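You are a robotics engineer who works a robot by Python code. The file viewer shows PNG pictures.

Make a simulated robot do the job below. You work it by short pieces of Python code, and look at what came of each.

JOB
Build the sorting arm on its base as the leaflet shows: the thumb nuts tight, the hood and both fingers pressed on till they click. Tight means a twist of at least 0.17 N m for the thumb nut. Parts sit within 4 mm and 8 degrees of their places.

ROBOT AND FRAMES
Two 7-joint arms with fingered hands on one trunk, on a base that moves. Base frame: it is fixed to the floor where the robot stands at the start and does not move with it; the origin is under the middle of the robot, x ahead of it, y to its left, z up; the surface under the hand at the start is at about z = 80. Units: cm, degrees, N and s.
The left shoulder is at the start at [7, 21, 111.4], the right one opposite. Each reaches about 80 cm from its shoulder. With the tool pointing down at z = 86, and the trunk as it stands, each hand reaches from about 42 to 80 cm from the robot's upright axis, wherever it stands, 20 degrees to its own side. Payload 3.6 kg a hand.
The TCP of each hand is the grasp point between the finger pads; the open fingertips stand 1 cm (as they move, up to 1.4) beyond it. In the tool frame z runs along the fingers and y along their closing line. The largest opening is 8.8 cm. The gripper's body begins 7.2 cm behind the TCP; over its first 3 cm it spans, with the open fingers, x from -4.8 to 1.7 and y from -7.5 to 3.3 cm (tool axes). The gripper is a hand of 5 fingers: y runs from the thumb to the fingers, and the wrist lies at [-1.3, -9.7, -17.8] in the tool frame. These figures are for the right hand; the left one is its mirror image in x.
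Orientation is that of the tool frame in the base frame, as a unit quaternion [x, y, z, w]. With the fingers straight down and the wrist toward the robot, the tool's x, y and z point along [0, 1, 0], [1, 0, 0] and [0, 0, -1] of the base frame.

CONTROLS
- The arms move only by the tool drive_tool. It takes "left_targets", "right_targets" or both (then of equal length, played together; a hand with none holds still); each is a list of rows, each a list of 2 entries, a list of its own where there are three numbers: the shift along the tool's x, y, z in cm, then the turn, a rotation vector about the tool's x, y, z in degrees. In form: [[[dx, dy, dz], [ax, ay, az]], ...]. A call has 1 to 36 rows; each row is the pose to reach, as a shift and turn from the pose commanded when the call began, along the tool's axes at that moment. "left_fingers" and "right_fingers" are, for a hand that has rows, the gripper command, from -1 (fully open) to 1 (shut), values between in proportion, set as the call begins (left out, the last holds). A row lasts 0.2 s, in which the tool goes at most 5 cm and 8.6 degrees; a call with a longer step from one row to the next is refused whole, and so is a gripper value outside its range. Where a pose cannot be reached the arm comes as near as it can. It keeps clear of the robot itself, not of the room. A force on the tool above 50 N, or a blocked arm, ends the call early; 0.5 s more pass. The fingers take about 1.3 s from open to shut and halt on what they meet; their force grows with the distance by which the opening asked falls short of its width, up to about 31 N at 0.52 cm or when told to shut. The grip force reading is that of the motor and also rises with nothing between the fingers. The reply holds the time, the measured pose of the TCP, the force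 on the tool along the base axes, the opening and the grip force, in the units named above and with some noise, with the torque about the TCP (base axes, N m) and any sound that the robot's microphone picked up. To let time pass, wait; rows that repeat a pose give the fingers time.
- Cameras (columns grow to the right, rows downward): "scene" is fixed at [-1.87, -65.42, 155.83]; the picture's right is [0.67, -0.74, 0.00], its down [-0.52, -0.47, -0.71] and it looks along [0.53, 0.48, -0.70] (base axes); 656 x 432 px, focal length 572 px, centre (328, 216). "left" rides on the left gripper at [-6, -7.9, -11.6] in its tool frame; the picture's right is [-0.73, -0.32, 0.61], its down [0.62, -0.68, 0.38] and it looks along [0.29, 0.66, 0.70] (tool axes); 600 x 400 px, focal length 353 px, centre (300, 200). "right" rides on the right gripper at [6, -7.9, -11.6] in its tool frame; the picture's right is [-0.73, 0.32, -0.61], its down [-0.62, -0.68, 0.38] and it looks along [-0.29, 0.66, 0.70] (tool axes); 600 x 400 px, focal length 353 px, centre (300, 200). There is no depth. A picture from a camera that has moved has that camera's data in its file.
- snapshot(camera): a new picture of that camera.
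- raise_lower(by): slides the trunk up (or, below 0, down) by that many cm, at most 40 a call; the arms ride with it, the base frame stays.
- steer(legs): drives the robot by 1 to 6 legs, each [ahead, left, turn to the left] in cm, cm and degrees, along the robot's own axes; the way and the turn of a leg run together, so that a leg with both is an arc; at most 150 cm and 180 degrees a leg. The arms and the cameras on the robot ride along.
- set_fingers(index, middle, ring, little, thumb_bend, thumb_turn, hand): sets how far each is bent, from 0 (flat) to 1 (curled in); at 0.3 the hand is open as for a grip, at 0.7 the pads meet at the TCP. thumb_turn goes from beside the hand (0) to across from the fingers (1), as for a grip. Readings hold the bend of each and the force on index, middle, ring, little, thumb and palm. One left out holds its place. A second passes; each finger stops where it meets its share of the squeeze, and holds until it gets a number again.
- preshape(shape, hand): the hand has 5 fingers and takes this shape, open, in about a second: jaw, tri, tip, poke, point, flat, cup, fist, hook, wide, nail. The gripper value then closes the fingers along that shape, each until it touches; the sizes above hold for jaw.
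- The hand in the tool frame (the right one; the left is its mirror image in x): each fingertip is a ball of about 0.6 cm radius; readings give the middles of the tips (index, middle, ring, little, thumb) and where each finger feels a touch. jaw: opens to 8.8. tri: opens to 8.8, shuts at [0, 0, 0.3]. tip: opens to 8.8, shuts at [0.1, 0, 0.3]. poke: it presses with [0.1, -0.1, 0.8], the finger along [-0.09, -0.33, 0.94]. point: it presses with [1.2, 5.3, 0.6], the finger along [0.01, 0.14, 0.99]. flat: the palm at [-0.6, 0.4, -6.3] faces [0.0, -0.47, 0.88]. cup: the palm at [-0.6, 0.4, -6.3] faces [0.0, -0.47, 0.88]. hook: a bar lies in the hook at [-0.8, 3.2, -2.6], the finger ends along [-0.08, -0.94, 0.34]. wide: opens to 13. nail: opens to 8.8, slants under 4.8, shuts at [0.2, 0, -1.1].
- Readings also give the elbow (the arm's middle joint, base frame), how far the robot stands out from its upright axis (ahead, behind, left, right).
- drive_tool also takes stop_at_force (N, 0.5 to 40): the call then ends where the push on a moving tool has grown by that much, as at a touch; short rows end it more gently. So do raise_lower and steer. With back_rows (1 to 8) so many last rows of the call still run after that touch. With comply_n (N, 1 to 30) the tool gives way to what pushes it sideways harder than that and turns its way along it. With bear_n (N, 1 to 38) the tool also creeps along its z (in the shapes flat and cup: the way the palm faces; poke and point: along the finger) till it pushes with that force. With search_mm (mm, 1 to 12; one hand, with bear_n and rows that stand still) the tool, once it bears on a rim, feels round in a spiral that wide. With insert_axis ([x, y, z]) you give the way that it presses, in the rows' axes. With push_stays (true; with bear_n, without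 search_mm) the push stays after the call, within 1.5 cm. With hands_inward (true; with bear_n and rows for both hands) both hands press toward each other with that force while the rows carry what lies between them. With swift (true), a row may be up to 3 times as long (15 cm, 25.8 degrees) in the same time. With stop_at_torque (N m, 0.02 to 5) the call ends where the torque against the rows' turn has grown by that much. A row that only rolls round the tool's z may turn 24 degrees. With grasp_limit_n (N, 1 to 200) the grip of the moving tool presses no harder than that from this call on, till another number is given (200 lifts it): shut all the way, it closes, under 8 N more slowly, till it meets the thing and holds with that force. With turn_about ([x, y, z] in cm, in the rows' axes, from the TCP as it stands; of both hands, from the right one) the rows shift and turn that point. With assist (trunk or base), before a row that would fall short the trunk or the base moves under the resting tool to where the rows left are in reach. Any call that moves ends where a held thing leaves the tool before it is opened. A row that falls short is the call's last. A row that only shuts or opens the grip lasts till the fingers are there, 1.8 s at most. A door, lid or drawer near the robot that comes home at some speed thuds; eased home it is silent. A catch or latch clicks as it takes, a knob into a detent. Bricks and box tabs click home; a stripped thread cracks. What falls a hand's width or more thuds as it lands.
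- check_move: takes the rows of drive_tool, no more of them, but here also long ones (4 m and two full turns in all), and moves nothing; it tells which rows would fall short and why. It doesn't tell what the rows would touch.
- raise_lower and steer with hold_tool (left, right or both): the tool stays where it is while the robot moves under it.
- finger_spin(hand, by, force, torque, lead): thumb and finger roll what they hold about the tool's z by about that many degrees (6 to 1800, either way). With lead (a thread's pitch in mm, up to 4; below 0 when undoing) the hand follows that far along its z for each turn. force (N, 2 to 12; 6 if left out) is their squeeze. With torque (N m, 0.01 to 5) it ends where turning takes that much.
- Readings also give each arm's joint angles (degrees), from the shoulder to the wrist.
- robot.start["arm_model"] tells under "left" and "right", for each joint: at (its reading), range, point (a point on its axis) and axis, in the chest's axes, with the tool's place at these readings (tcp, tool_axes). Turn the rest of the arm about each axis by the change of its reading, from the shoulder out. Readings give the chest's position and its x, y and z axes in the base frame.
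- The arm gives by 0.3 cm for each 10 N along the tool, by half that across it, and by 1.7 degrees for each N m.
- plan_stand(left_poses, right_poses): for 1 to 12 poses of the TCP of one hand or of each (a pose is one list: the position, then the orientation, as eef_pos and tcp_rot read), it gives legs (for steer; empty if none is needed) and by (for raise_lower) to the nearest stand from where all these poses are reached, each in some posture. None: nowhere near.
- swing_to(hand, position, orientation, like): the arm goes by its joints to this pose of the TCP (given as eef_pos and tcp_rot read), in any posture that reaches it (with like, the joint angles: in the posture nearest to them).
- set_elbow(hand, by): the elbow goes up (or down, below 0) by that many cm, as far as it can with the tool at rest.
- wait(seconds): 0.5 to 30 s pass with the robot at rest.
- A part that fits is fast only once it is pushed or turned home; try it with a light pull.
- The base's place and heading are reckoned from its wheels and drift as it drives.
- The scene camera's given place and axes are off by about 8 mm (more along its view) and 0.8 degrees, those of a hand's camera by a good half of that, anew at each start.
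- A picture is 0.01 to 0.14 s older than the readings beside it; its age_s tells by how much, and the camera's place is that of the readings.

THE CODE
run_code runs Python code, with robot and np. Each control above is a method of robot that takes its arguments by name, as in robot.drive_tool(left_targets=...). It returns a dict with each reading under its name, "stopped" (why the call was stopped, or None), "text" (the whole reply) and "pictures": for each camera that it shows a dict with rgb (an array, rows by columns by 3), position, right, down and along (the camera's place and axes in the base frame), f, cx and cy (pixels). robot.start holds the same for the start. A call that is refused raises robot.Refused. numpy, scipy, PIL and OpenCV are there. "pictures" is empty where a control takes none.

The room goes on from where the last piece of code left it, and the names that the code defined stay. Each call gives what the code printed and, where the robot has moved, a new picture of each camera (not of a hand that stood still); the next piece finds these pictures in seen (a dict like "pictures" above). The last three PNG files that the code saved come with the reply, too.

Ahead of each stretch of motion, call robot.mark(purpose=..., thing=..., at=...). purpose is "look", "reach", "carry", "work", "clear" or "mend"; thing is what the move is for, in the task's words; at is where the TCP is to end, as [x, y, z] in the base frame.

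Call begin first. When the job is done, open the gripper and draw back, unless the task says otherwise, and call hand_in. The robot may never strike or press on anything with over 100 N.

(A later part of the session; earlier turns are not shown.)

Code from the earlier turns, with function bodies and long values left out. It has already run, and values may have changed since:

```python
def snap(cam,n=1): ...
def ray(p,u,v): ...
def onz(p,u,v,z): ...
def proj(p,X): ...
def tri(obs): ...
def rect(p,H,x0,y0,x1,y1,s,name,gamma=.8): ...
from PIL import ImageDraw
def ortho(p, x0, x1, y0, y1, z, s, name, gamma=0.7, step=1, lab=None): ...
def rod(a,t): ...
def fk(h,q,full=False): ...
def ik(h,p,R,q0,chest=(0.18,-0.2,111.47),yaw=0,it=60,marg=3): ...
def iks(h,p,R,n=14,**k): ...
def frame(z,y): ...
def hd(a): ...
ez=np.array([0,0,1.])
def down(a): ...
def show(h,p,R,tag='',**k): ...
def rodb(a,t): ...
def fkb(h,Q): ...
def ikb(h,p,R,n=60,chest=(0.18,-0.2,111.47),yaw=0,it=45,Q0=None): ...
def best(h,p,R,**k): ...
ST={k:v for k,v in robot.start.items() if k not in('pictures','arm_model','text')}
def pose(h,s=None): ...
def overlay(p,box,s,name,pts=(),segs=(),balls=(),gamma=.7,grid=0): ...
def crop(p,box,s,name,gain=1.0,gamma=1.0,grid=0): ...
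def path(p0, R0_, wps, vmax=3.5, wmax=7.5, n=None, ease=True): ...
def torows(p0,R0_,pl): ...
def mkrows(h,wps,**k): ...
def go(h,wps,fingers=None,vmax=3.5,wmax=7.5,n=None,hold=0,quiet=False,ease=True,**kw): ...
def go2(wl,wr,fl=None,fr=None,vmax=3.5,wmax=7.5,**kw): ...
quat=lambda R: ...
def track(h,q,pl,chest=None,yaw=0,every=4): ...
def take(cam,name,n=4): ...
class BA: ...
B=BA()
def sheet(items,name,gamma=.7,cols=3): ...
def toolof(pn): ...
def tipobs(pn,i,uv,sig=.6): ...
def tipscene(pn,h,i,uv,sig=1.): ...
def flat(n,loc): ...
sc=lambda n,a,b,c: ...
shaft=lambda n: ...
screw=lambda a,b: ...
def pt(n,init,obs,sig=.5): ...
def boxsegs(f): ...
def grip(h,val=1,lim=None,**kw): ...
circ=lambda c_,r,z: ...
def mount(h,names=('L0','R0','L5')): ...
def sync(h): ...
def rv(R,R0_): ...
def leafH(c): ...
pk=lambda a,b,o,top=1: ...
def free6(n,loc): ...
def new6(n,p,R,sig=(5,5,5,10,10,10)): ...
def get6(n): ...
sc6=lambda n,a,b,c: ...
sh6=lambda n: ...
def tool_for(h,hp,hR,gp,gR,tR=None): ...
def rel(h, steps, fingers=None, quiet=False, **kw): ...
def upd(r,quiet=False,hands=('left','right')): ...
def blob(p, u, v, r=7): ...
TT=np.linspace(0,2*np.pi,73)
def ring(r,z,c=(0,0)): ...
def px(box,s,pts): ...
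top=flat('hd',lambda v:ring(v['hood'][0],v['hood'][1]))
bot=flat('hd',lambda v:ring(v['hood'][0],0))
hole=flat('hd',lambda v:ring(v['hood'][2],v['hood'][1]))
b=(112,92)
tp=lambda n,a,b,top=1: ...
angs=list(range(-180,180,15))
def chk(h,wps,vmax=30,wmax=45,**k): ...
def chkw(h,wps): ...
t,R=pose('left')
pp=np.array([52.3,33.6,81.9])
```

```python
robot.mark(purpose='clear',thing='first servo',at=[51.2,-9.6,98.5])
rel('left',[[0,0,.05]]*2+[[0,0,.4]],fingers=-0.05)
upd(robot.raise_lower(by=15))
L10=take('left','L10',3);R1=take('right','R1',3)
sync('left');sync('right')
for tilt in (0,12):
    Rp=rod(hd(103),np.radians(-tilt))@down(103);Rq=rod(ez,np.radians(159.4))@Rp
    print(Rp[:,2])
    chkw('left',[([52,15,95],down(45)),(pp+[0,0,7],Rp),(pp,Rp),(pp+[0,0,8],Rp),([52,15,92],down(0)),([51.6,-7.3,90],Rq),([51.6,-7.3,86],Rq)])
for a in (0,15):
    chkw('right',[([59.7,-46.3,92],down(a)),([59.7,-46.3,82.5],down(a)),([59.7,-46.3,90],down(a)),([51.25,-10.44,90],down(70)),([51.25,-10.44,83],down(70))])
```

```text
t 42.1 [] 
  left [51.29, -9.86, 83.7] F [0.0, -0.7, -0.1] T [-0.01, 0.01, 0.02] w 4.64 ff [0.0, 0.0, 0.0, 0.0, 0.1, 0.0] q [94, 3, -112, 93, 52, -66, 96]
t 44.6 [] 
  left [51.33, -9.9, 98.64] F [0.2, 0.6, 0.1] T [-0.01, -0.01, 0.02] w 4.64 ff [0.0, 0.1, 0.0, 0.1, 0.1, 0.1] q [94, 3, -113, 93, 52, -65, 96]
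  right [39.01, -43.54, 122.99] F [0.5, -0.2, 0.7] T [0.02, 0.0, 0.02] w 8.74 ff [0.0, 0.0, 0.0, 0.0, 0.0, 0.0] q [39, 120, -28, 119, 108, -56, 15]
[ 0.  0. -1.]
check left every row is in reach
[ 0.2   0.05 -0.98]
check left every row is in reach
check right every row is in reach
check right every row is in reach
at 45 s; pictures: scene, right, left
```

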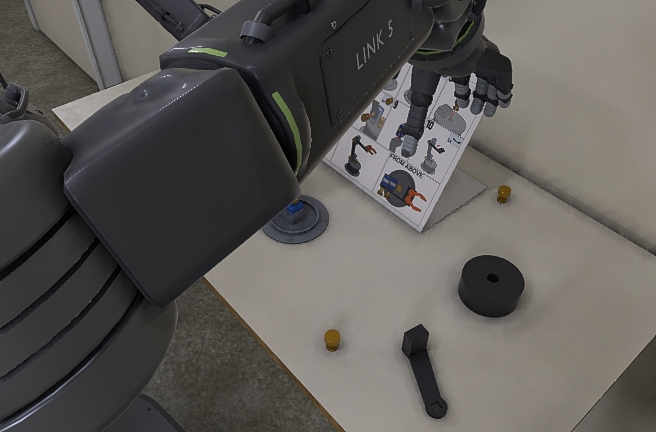

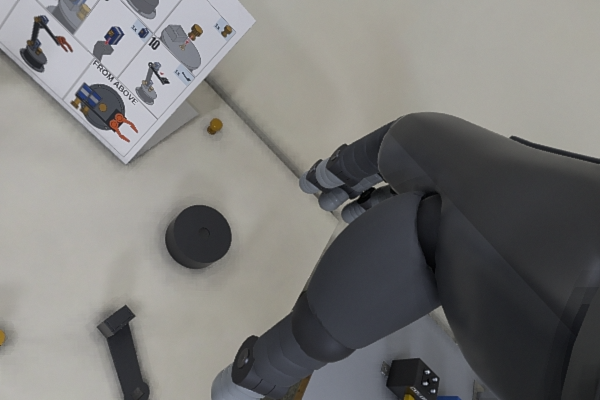

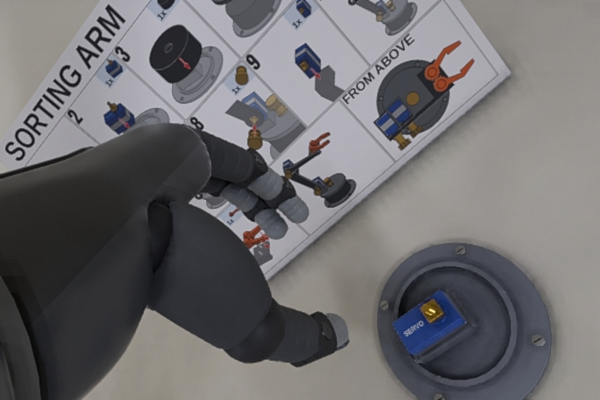

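```python
S3=take('scene','S3',4)
robot.mark(purpose='reach',thing='hood',at=[59.7,-45.9,90])
upd(robot.preshape(shape='wide',hand='right'),hands=('right',));print(ST['right_fingertips'])
Rp=rod(hd(103),np.radians(-8))@down(103)
Rh=down(10)
go2([([52,15,96],down(50)),(pp+[0,0,8],Rp)],[([57,-45.7,100],down(8)),([59.65,-45.9,91],Rh)],fl=-0.15,vmax=4,wmax=8)
L11=take('left','L11',3);R2=take('right','R2',3);print(sync('left')[0],sync('right')[0])
```

```text
t 45.5 [] 
  right [38.97, -43.59, 123.15] F [-0.1, 0.2, -0.2] T [0.0, 0.0, 0.01] w 12.55 ff [0.0, 0.1, 0.0, 0.0, 0.0, 0.1] q [39, 120, -28, 119, 108, -56, 15]
[[0.45, 6.88, -1.0], [-0.9, 6.86, -1.03], [-2.3, 6.77, -1.11], [-3.83, 6.3, -2.97], [-0.09, -6.98, -1.18]]
t 50.0 [] 
  left [52.17, 33.77, 89.7] F [0.2, -0.7, -0.2] T [-0.02, 0.01, -0.02] w 5.02 ff [0.0, 0.1, 0.0, 0.0, 0.0, 0.0] q [97, 34, -139, 87, 76, -77, 163]
  right [59.48, -45.9, 91.07] F [-0.2, 0.4, -0.2] T [0.01, 0.0, 0.01] w 12.98 ff [0.1, 0.1, 0.0, 0.0, 0.0, 0.1] q [35, 50, -26, 64, 66, -54, -18]
[52.27 33.93 89.79] [ 59.31 -45.89  91.07]
at 50 s; pictures: scene, right, left
```

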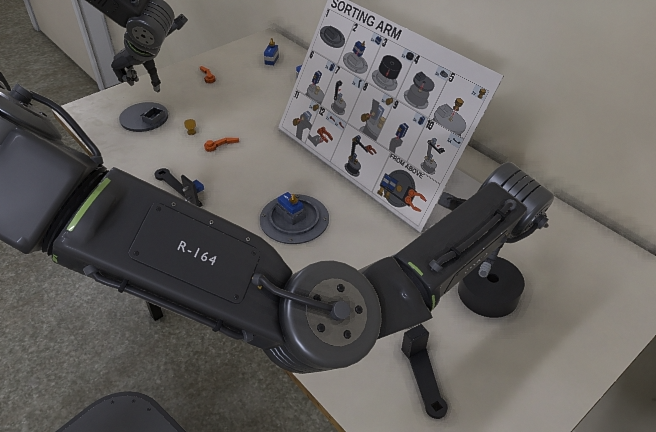

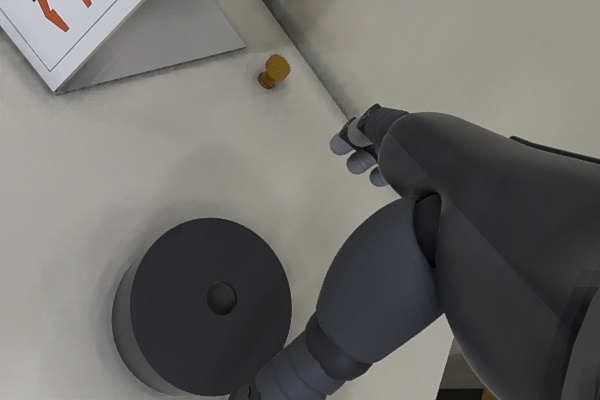

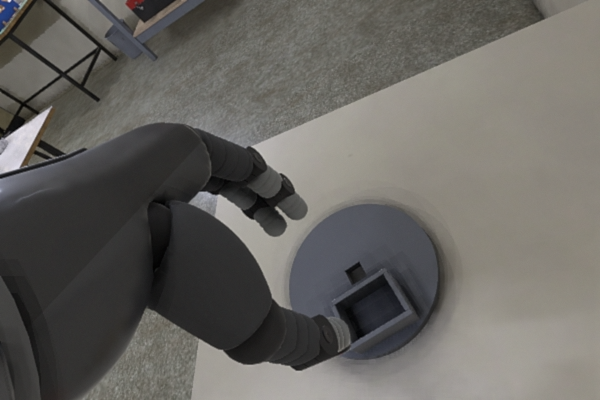

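```python
from scipy.ndimage import map_coordinates,gaussian_filter
def edges(pn,f,w=4,n=36,thr=6,pol=0,sel=None,chan=None):
    c=B.cam(pn);q=proj(c,f(B.v));g=gaussian_filter(c['rgb'].mean(2) if chan is None else c['rgb']@np.array(chan,float),.6)
    L=np.r_[0,np.cumsum(np.linalg.norm(np.diff(q,axis=0),axis=1))];out=[]
    for s_ in (np.arange(n)+.5)/n*L[-1]:
        i=np.searchsorted(L,s_)-1;d=q[i+1]-q[i];a=q[i]+d*(s_-L[i])/(L[i+1]-L[i]);d=d/np.linalg.norm(d);nn=np.array([d[1],-d[0]])
        if sel is not None and not sel(a): continue
        if not(3<a[0]<g.shape[1]-3 and 3<a[1]<g.shape[0]-3): continue
        ts=np.arange(-w,w+.01,.25)
        pr=np.mean([map_coordinates(g,[a[1]+ts*nn[1]+k*d[1]-.5,a[0]+ts*nn[0]+k*d[0]-.5],order=1,mode='nearest') for k in(-1,0,1)],0)
        gr=np.gradient(pr,.25);gr=np.abs(gr) if pol==0 else gr*pol
        j=gr.argmax()
        if gr[j]>thr and 0<j<len(ts)-1:
            sl=slice(max(0,j-3),j+4);ww=np.clip(gr[sl]-gr[j]*.6,0,None);out.append(a+nn*(ts[sl]*ww).sum()/ww.sum())
    return np.array(out)
def view(pn,box,s,name,fs=(),pts=(),uvs=(),gamma=.6,grid=10):
    im=overlay(B.cam(pn),box,s,None,segs=[f(B.v) if callable(f) else f for f in fs],pts=[f(B.v) if callable(f) else f for f in pts],gamma=gamma,grid=grid);d=ImageDraw.Draw(im)
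    for u,v in uvs:
        a,b=(u-box[0])*s,(v-box[1])*s;d.ellipse([a-2,b-2,a+2,b+2],outline=(0,255,255))
    if name: im.save(name)
    return im
S4=take('scene','S4',6)
eh=edges('R2',top,w=6,thr=12,sel=lambda a:a[1]<340 and not(a[0]<150 and a[1]>255));eb=edges('R2',bot,w=6,thr=10,sel=lambda a:a[0]<150 and a[1]>300);eo=edges('R2',hole,w=4,thr=2,n=12)
view('R2',(100,205,305,400),5,'a.png',[top,bot,hole],uvs=list(eh)+list(eb)+list(eo))
crop(L11,(280,195,450,370),6.5,'b.png',gamma=.6,grid=10)
view('S4',(250,185,340,250),12,'c.png',pts=[screw(a,b) for a in(1,-1) for b in (1,-1)])
```

```text
at 50 s; pictures: a.png, b.png, c.png
```

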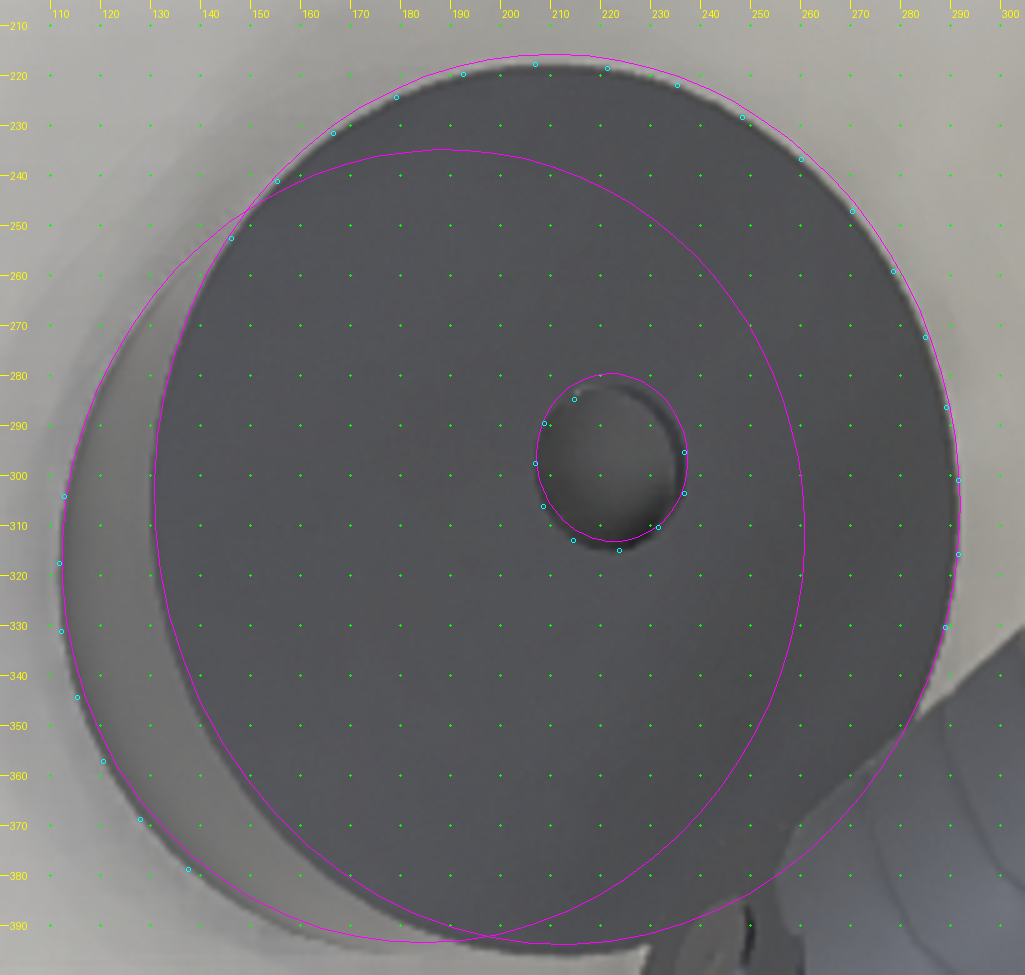

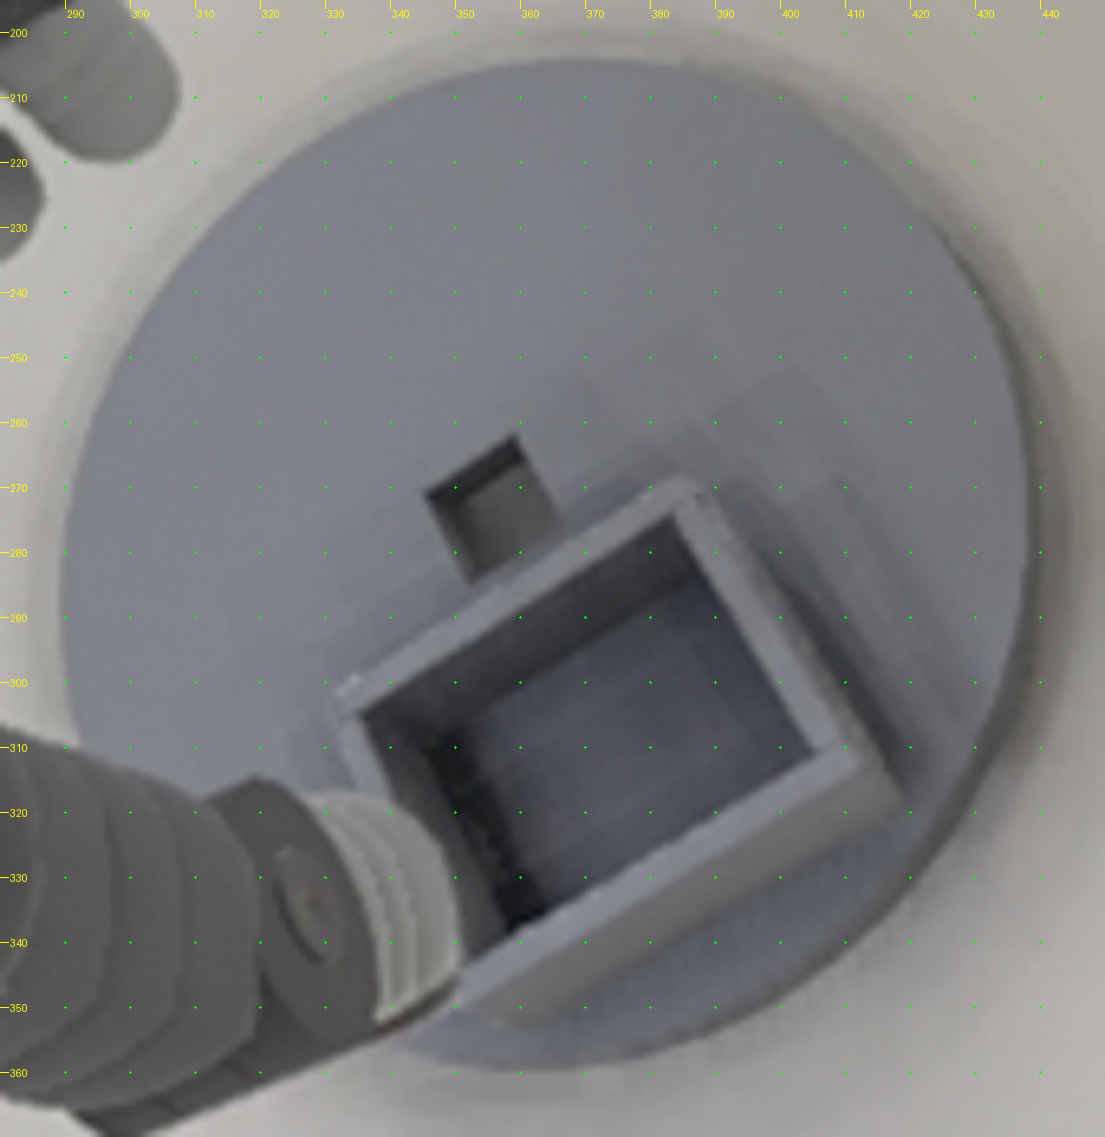

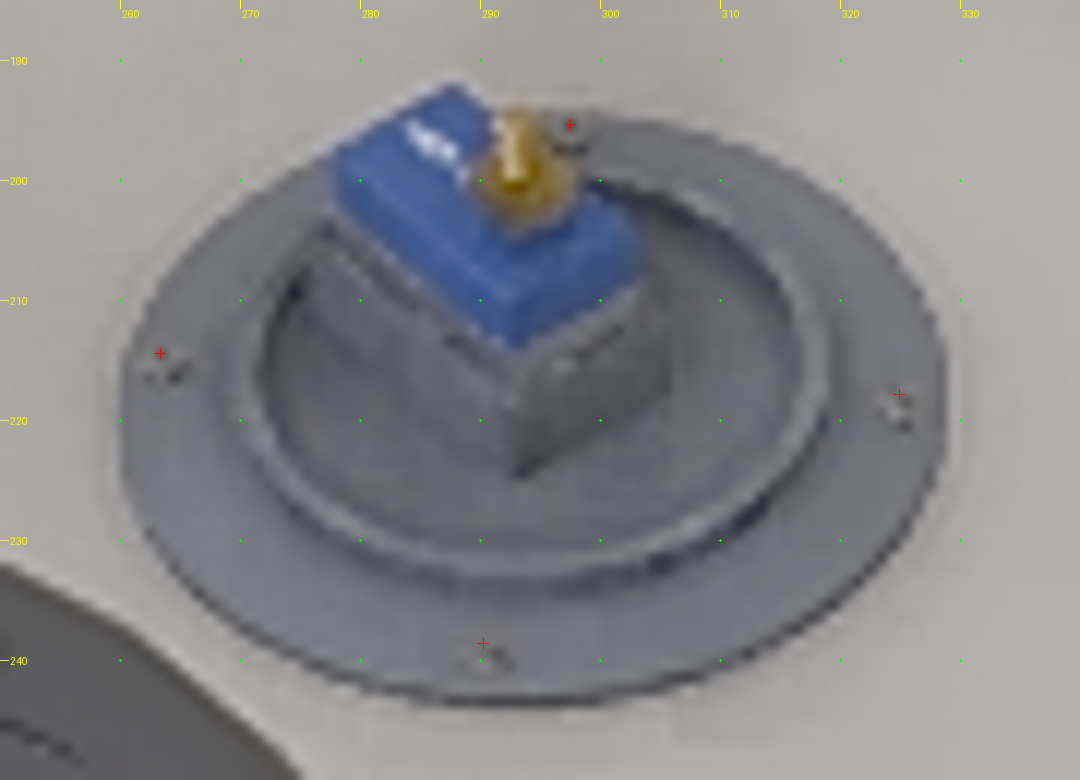

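```python
B.add('R2',top,eh,1.0,'hood');B.add('R2',bot,eb,1.0,'hood');B.add('R2',hole,eo[1:],1.2,'hood')
for ab,uv in {(1,-1):(324.8,218.8),(-1,-1):(290.5,239.5),(1,1):(297.4,196.2)}.items(): B.add('S4',screw(*ab),uv,.5)
B.add('S4',flat('base',lambda v:[0,0,v['pk'][4]+v['servo'][2]+v['servo'][4]]),(292.9,194.9),.6,'shaft')
B.add(None,lambda v:v['pk'][4],.42,.06)
c=B.cam('L10')
for ab,r_ in (((1,-1),3),((-1,-1),4),((1,1),3)):
    b_=blob(c,*proj(c,screw(*ab)(B.v)),r_);B.add('L10',screw(*ab),b_,.5)
b=(280,195)
B.par('turn2',[.3,.55])
tpi=lambda n,a,b:flat(n,lambda v:[v['turn'][3]+a*(v['turn'][5]-v['turn2'][0]),b*(v['turn'][4]-v['turn2'][0]),v['turn'][2]])
th=lambda n,a,b,top=1:flat(n,lambda v:[a*v['turn2'][1],b*v['turn2'][1],v['turn'][1]*top])
# picture: far = toward centre (a=-1); right = -x_tool = +e(13deg) -> b=+1
for k,uv in {(-1,1):(686,470),(1,1):(862,761),(-1,-1):(328,693),(1,1,0):(910,805)}.items(): B.add('L11',tp('tt',*k),px(b,6.5,[uv])[0],.6,'tt')
for k,uv in {(-1,1):(672,511),(1,1):(819,755),(-1,-1):(356,714)}.items(): B.add('L11',tpi('tt',*k),px(b,6.5,[uv])[0],.6,'tt')
for k,uv in {(-1,1):(516,432),(-1,-1):(422,494),(-1,1,0):(532,465),(-1,-1,0):(456,507)}.items():
    if len(k)==2: B.add('L11',th('tt',*k),px(b,6.5,[uv])[0],.6,'tt')
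B.add('L11',flat('tt',lambda v:ring(v['turn'][0],v['turn'][1])),px(b,6.5,[(60,600),(100,400),(240,200),(420,88),(580,58),(780,100),(930,215)]),.7,'tt')
B.add('L11',flat('tt',lambda v:ring(v['turn'][0],0)),px(b,6.5,[(1040,540),(990,760),(860,935),(700,1043),(560,1070)]),.8,'tt')
pt('lfBRc',[63.4,-29.9,80.4],{'L0':(563.8,149.3),'R0':(155.3,112.7),'S1':(420.5,232.7)},.8)
B.solve(show=['c_left','c_right','c_scene','tz','hood','hd','turn','turn2','tt','base','pk','servo','scr'])
```

```text
c_left [ 0.12 -0.06 -0.38 -0.14 -0.11 -0.01] +- [0.03 0.04 0.08 0.11 0.08 0.12]
c_right [ 0.47  0.04  0.23 -0.29 -0.24  0.15] +- [0.04 0.04 0.11 0.08 0.08 0.18]
c_scene [0.23 0.4  1.6  0.01 0.28 0.12] +- [0.15 0.15 0.15 0.09 0.08 0.09]
tz [80.09] +- [0.07]
servo [4.39 2.43 3.35 1.11 2.23] +- [0.03 0.02 0.04 0.02 0.04]
base [ 51.11 -10.51  -7.6 ] +- [0.05 0.03 0.19]
scr [4.05 0.38] +- [0.01 0.08]
pk [1.3  2.27 0.29 1.99 0.35 1.04] +- [0.02 0.02 0.02 0.08 0.06 0.02]
hood [4.88 3.86 0.93] +- [0.02 0.06 0.02]
hd [ 59.63 -46.34  -0.  ] +- [0.08 0.05 0.  ]
turn [5.29 0.69 2.22 3.06 2.05 1.54] +- [0.03 0.08 0.09 0.04 0.02 0.02]
tt [ 51.76  36.85 -76.27] +- [0.04 0.05 0.36]
turn2 [0.27 0.6 ] +- [0.02 0.02]
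rms 0.61 [('L1', 'tip0', [0.7, 1.7]), ('R0', 'tip0', [-0.4, 1.6])]
at 50 s; pictures: none, as the robot has not moved
```

```python
Rh=down(10);hc=np.r_[B.v['hd'][:2],0]
g=hc+.45*Rh[:,0]+[0,0,82.6]
robot.mark(purpose='reach',thing='hood',at=g.tolist())
go('right',[(g+[0,0,4],Rh),(g,Rh)],vmax=2.2,fingers=-.85)
print(ST['right_fingertips'])
R3=take('right','R3',2);print(sync('right')[0],g)
view('R3',(100,100,450,400),3,'a.png',[top,bot,hole],grid=0)
```

```text
t 51.7 [] 
  right [59.74, -45.86, 82.7] F [-0.9, -0.2, -0.8] T [-0.03, 0.0, -0.05] w 12.04 ff [0.0, 0.0, 0.0, 0.1, 0.1, 0.0] q [36, 41, -26, 46, 68, -45, -32]
[[0.48, 6.62, -0.83], [-0.84, 6.62, -0.72], [-2.24, 6.64, -1.0], [-3.84, 6.34, -2.91], [0.0, -6.54, -0.81]]
[ 59.73 -45.82  82.68] [ 59.55 -45.89  82.6 ]
at 52 s; pictures: scene, right, a.png
```

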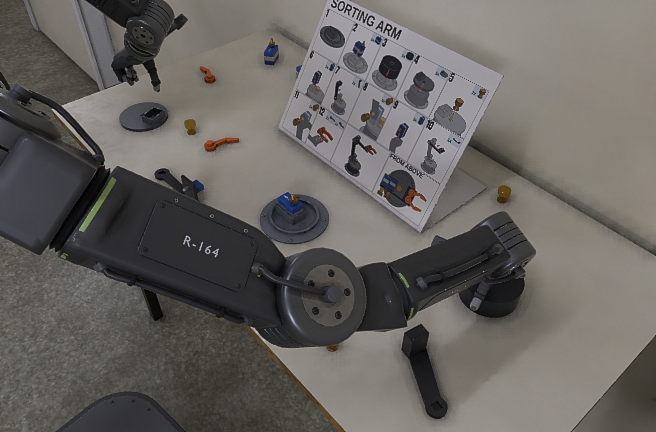

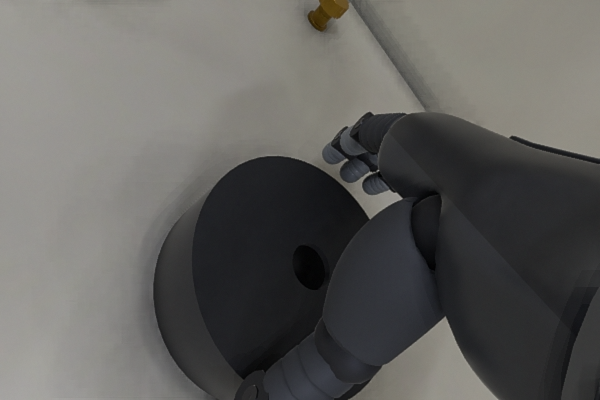

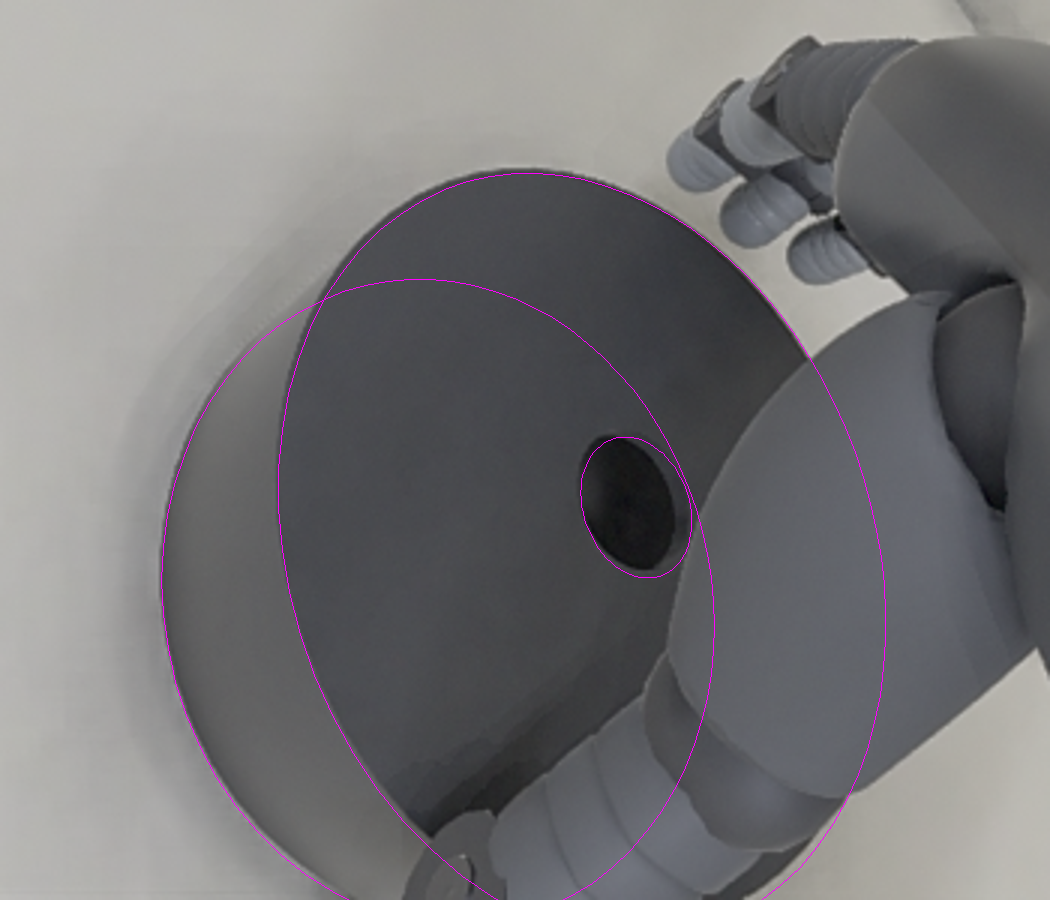

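```python
r=rel('right',[[-.15,-.05,-.4]]*4,fingers=1,grasp_limit_n=25)
print(r['right_fingertips'],r['right_touch'])
R4=take('right','R4',3);print(sync('right')[0])
view('R4',(100,100,450,400),3,'a.png',[top,bot,hole],grid=0)
```

```text
t 53.0 [] 
  right [59.73, -45.91, 82.22] F [0.3, 0.29, 0.27] T [0.0, -0.03, 0.02] w 10.74 ff [0.0, 0.5, 0.0, 0.0, 0.0, 0.0] q [36, 41, -26, 45, 68, -44, -33]
[[0.5, 5.65, -0.2], [-0.93, 4.97, 0.3], [-2.28, 4.78, -0.02], [-3.64, 4.81, -1.61], [0.0, -6.54, -0.81]] [None, [-0.95, 4.49, 0.4], None, None, None]
[ 59.64 -46.02  82.44]
at 53 s; pictures: scene, right, a.png
```

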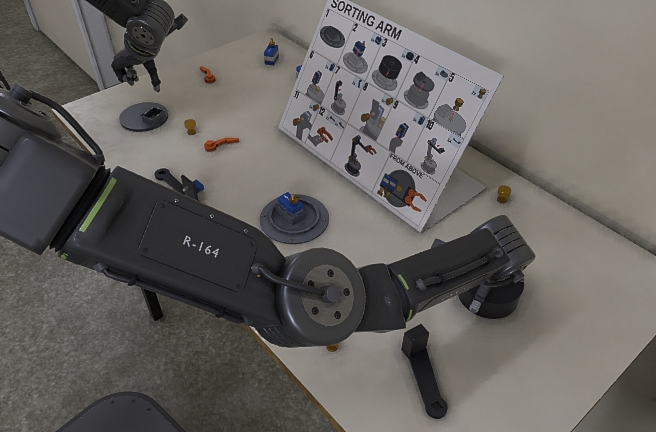

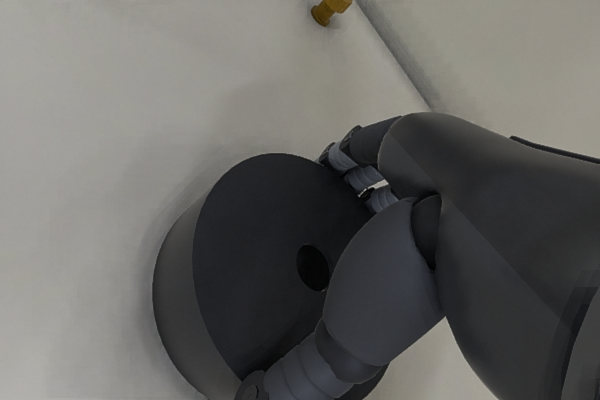

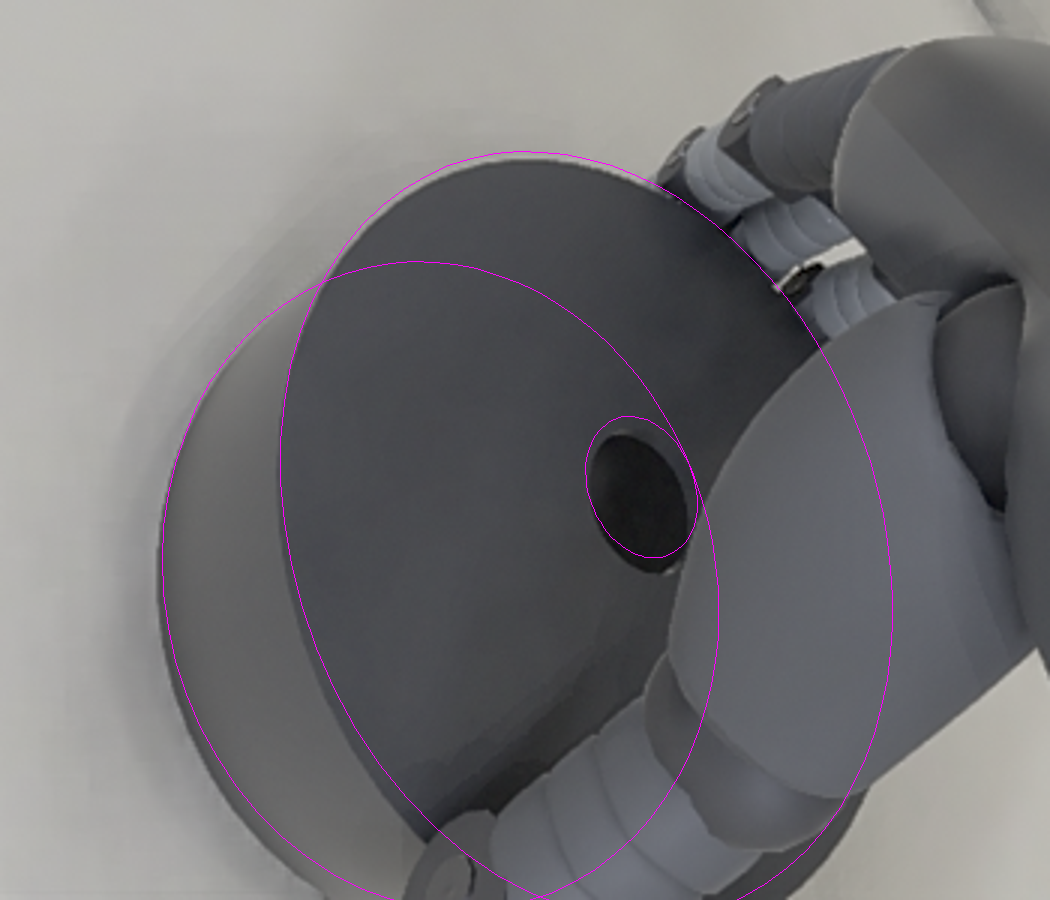

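```python
r=grip('right',1)
print(r['right_bend'],r['right_touch'])
```

```text
t 53.9 [] 
  right [59.72, -46.0, 82.3] F [-0.11, -0.44, 2.07] T [-0.03, 0.15, 0.02] w 9.48 ff [15.4, 11.6, 1.4, 0.0, 30.4, 0.0] q [36, 41, -26, 45, 69, -45, -34]
  tips [[0.46, 5.08, 0.14], [-0.96, 4.96, 0.45], [-2.32, 4.61, -0.02], [-3.54, 4.52, -1.38], [0.17, -5.38, -0.08]] gf 24.8 {'right_touch': [[0.6, 4.58, -1.43], [-0.88, 4.6, 0.43], [-2.11, 4.29, -0.05], None, [0.18, -4.9, -1.27]]}
[0.31, 0.31, 0.33, 0.35, 0.38, 0.96] [[0.6, 4.58, -1.43], [-0.88, 4.6, 0.43], [-2.11, 4.29, -0.05], None, [0.18, -4.9, -1.27]]
at 54 s; pictures: scene, right
```

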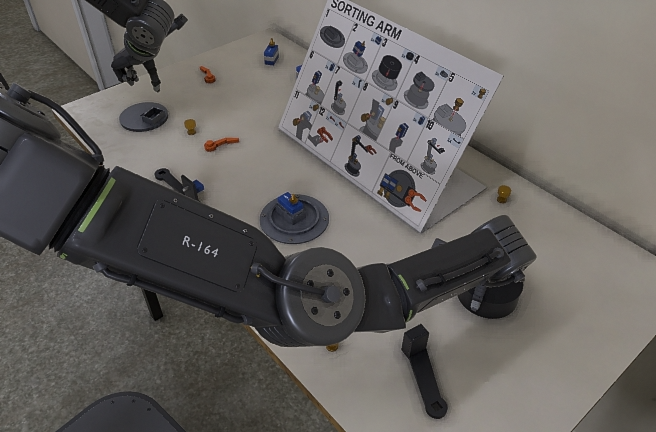

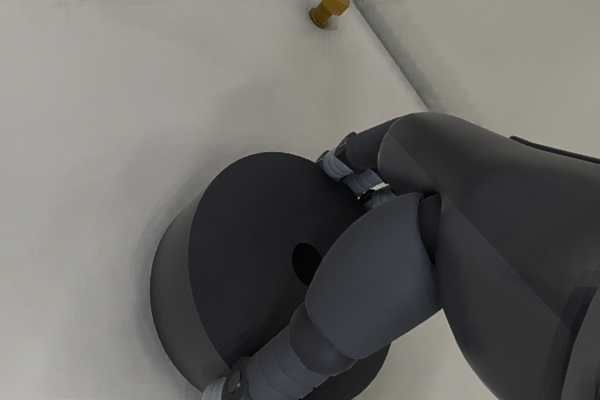

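```python
t,R=sync('right')
Rb=down(50);bc=np.r_[B.v['base'][:2],0]
g=bc+.3*Rb[:,0]+.2*Rb[:,1]+[0,0,89.8]
robot.mark(purpose='carry',thing='hood',at=(g-[0,0,7]).tolist())
r=go('right',[(t+[0,0,1.5],R),(t+[-1,2,7],down(12)),(g+[1.5,-6,.7],down(45)),(g,Rb)],vmax=3)
print(r['right_fingertips'],r['right_touch'])
R5=take('right','R5',4);S5=take('scene','S5',6);print(sync('right')[0])
```

```text
t 58.4 [] 
  right [50.98, -10.15, 89.47] F [-0.3, -0.3, -1.5] T [0.03, -0.03, 0.03] w 9.01 ff [15.2, 12.5, 3.5, 0.0, 28.4, 0.1] q [31, 34, -44, 100, 50, -63, -8]
[[0.59, 4.99, 0.16], [-0.89, 4.88, 0.39], [-2.25, 4.6, 0.01], [-3.54, 4.52, -1.38], [0.15, -5.6, -0.12]] [[0.62, 4.49, -1.24], [-0.86, 4.59, 0.37], [-2.08, 4.32, 0.13], None, [0.08, -5.01, -0.65]]
[ 50.97 -10.21  89.46]
at 58 s; pictures: scene, right
```

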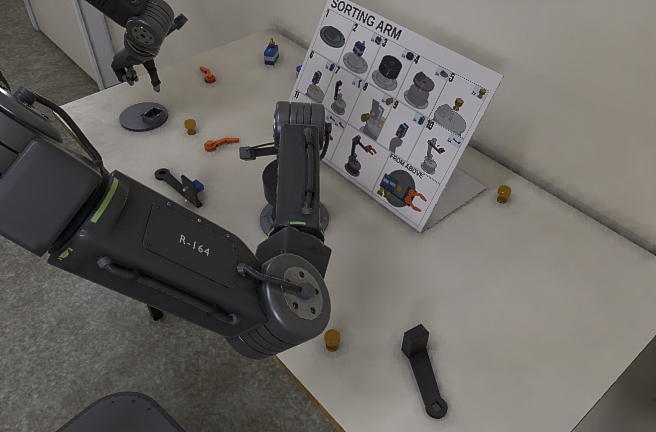

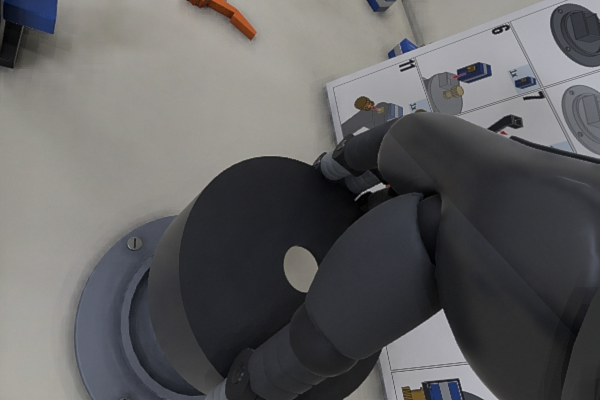

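```python
crop(R5,(60,140,400,400),4,'a.png',gamma=.5,grid=10)
crop(S5,(245,150,345,250),9,'b.png',gamma=.6,grid=10)
sheet([(R5,(134,243),12,14),(R5,(333,90),12,14),(R5,(130,392),12,14)],'c.png')
```

```text
at 58 s; pictures: a.png, b.png, c.png
```

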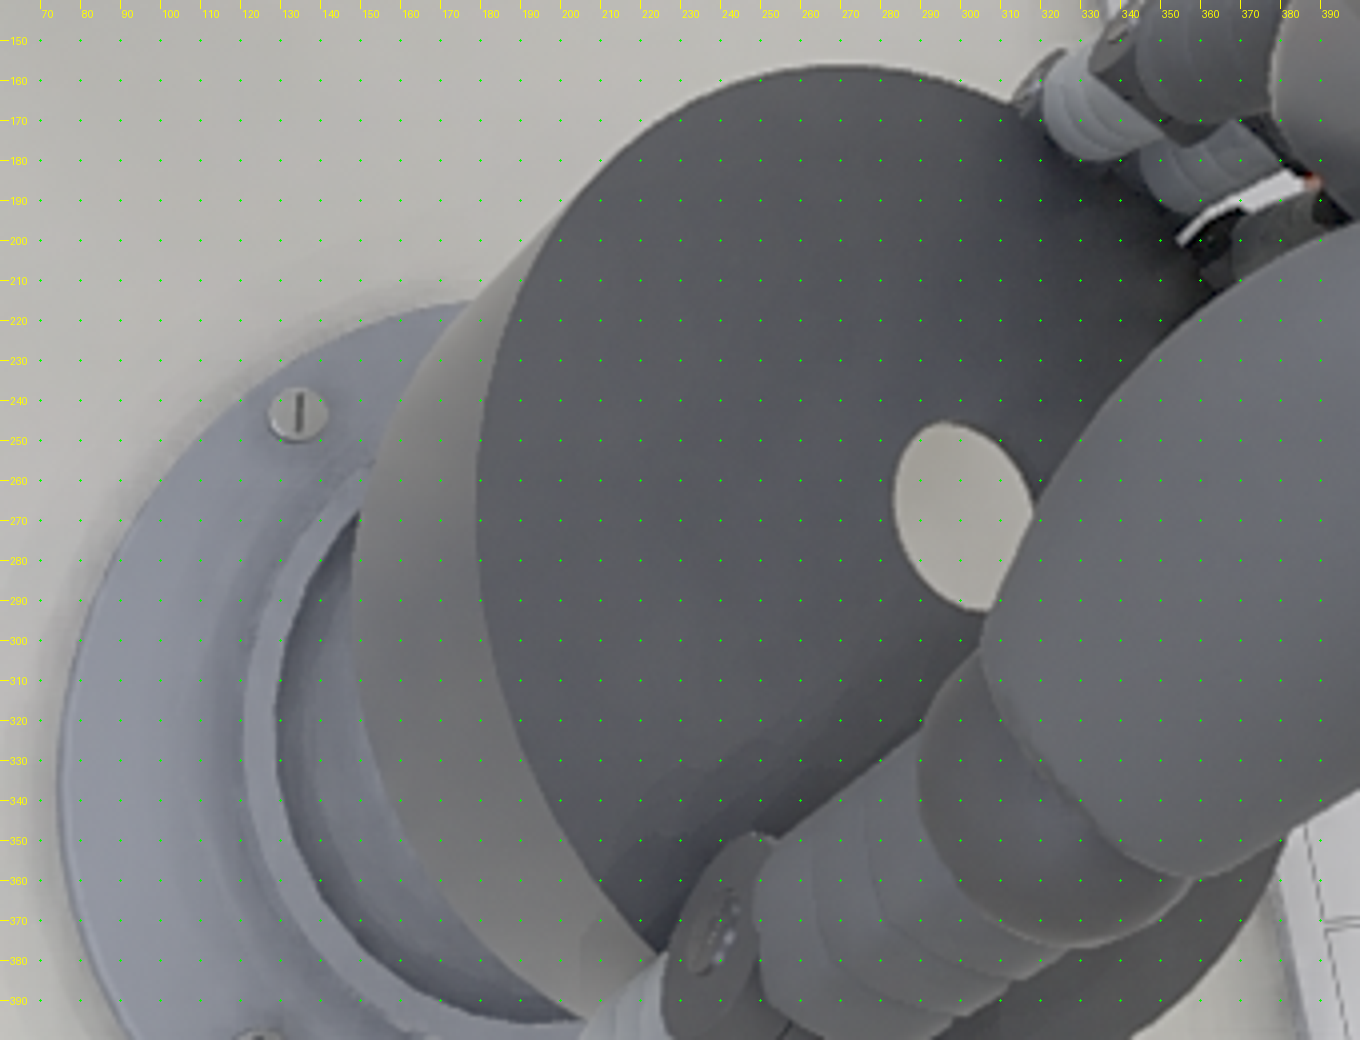

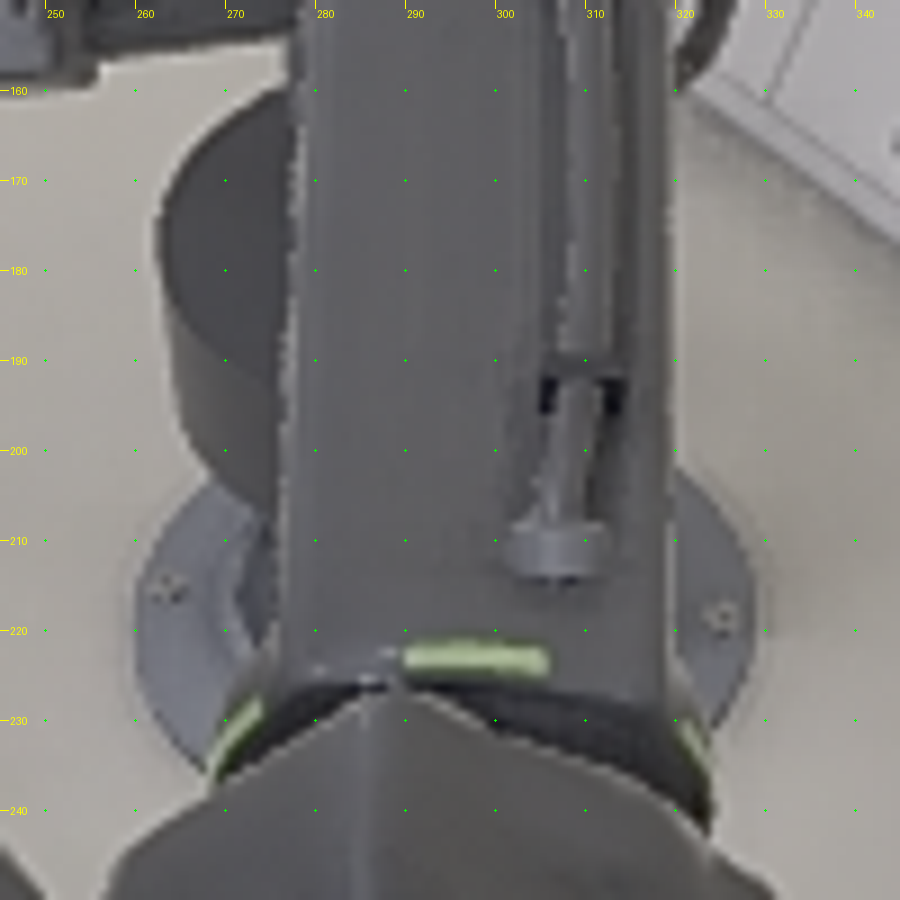

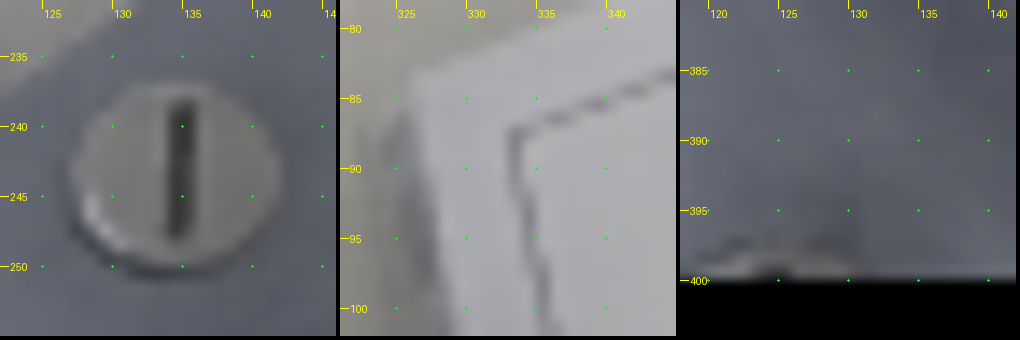

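```python
t,R=toolof('R5')
new6('hh',t-[0,0,2.6],np.eye(3),(1,1,1,10,10,.01))
htop=free6('hh',lambda v:ring(v['hood'][0],v['hood'][1]));hbot=free6('hh',lambda v:ring(v['hood'][0],0));hhole=free6('hh',lambda v:ring(v['hood'][2],v['hood'][1]))
b=(60,140)
B.add('R5',htop,px(b,4,[(1000,100),(845,65),(700,93),(600,168),(520,288),(477,500),(500,680),(560,820),(650,945),(1275,875),(1220,965),(1140,1035)]),.6,'hh')
B.add('R5',hbot,px(b,4,[(400,405),(360,510),(352,620),(375,760),(440,895),(560,1005)]),.7,'hh')
B.add('R5',hhole,px(b,4,[(945,422),(893,500),(915,570),(985,611)]),1.,'hh')
b=(245,150)
B.add('S5',htop,px(b,9,[(280,90),(200,135),(156,240),(200,335),(270,383)]),.6,'hh');B.add('S5',hbot,px(b,9,[(190,440),(250,500)]),.6,'hh')
B.add('R5',screw(-1,1),(134.8,243),.4)
B.add('R5',lambda v:v['lfBL'],(333.3,87.4),.5,'lfBL')
B.par('ringp',[4.5,4.15,1.0,6.25])
ro=flat('base',lambda v:ring(v['ringp'][0],v['ringp'][2]));ri=flat('base',lambda v:ring(v['ringp'][1],v['ringp'][2]));bo=flat('base',lambda v:ring(v['ringp'][3],v['pk'][4]))
b=(60,140)
B.add('R5',ri,px(b,4,[(355,513),(300,600),(275,710),(300,850),(390,970),(520,1023)]),.7,'ring');B.add('R5',ro,px(b,4,[(340,490),(270,600),(243,720),(270,880),(370,1005)]),.8,'ring')
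b=(240,180)
B.add('L6',ri,px(b,5,[(560,190),(760,123),(950,185),(1070,340),(1100,490),(1040,720),(900,855),(730,902),(560,860)]),.7,'ring')
B.add('L6',ro,px(b,5,[(600,128),(770,95),(980,165),(1110,330),(1142,495),(1080,745),(930,893),(730,947)]),.8,'ring')
B.solve(show=['c_left','c_right','tz','hood','base','pk','hh','ringp'])
hp,hR=get6('hh');print('hood bottom',hp,'axis',hR[:,2],'tcp',t)
view('R5',(60,140,400,400),3.5,'a.png',[htop,hbot,hhole,ro,ri,bo],grid=0)
```

```text
c_left [ 0.13 -0.13 -0.34 -0.26 -0.11 -0.17] +- [0.03 0.03 0.07 0.09 0.07 0.1 ]
c_right [ 0.52 -0.07  0.45 -0.29 -0.47  0.82] +- [0.03 0.04 0.06 0.08 0.07 0.16]
tz [80.06] +- [0.06]
base [ 51.1  -10.59  -7.45] +- [0.05 0.03 0.15]
pk [1.29 2.26 0.29 2.08 0.39 1.06] +- [0.02 0.02 0.02 0.07 0.05 0.02]
hood [4.87 3.8  0.94] +- [0.02 0.06 0.01]
hh [ 51.15 -10.3   86.67   1.36  -2.31   0.  ] +- [0.04 0.03 0.06 0.31 0.29 0.01]
ringp [4.57 4.18 0.78 6.25] +- [   0.02    0.02    0.08 1000.  ]
rms 0.78 [('L1', 'tip0', [0.5, 2.2]), ('R0', 'tip0', [0.0, 3.6]), ('R0', 'tip1', [2.1, 1.3]), ('L2', 'tip0', [-1.4, 0.8])]
hood bottom [ 51.15 -10.3   86.67] axis [-0.04 -0.02  1.  ] tcp [ 50.97 -10.21  89.46]
at 58 s; pictures: a.png
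```

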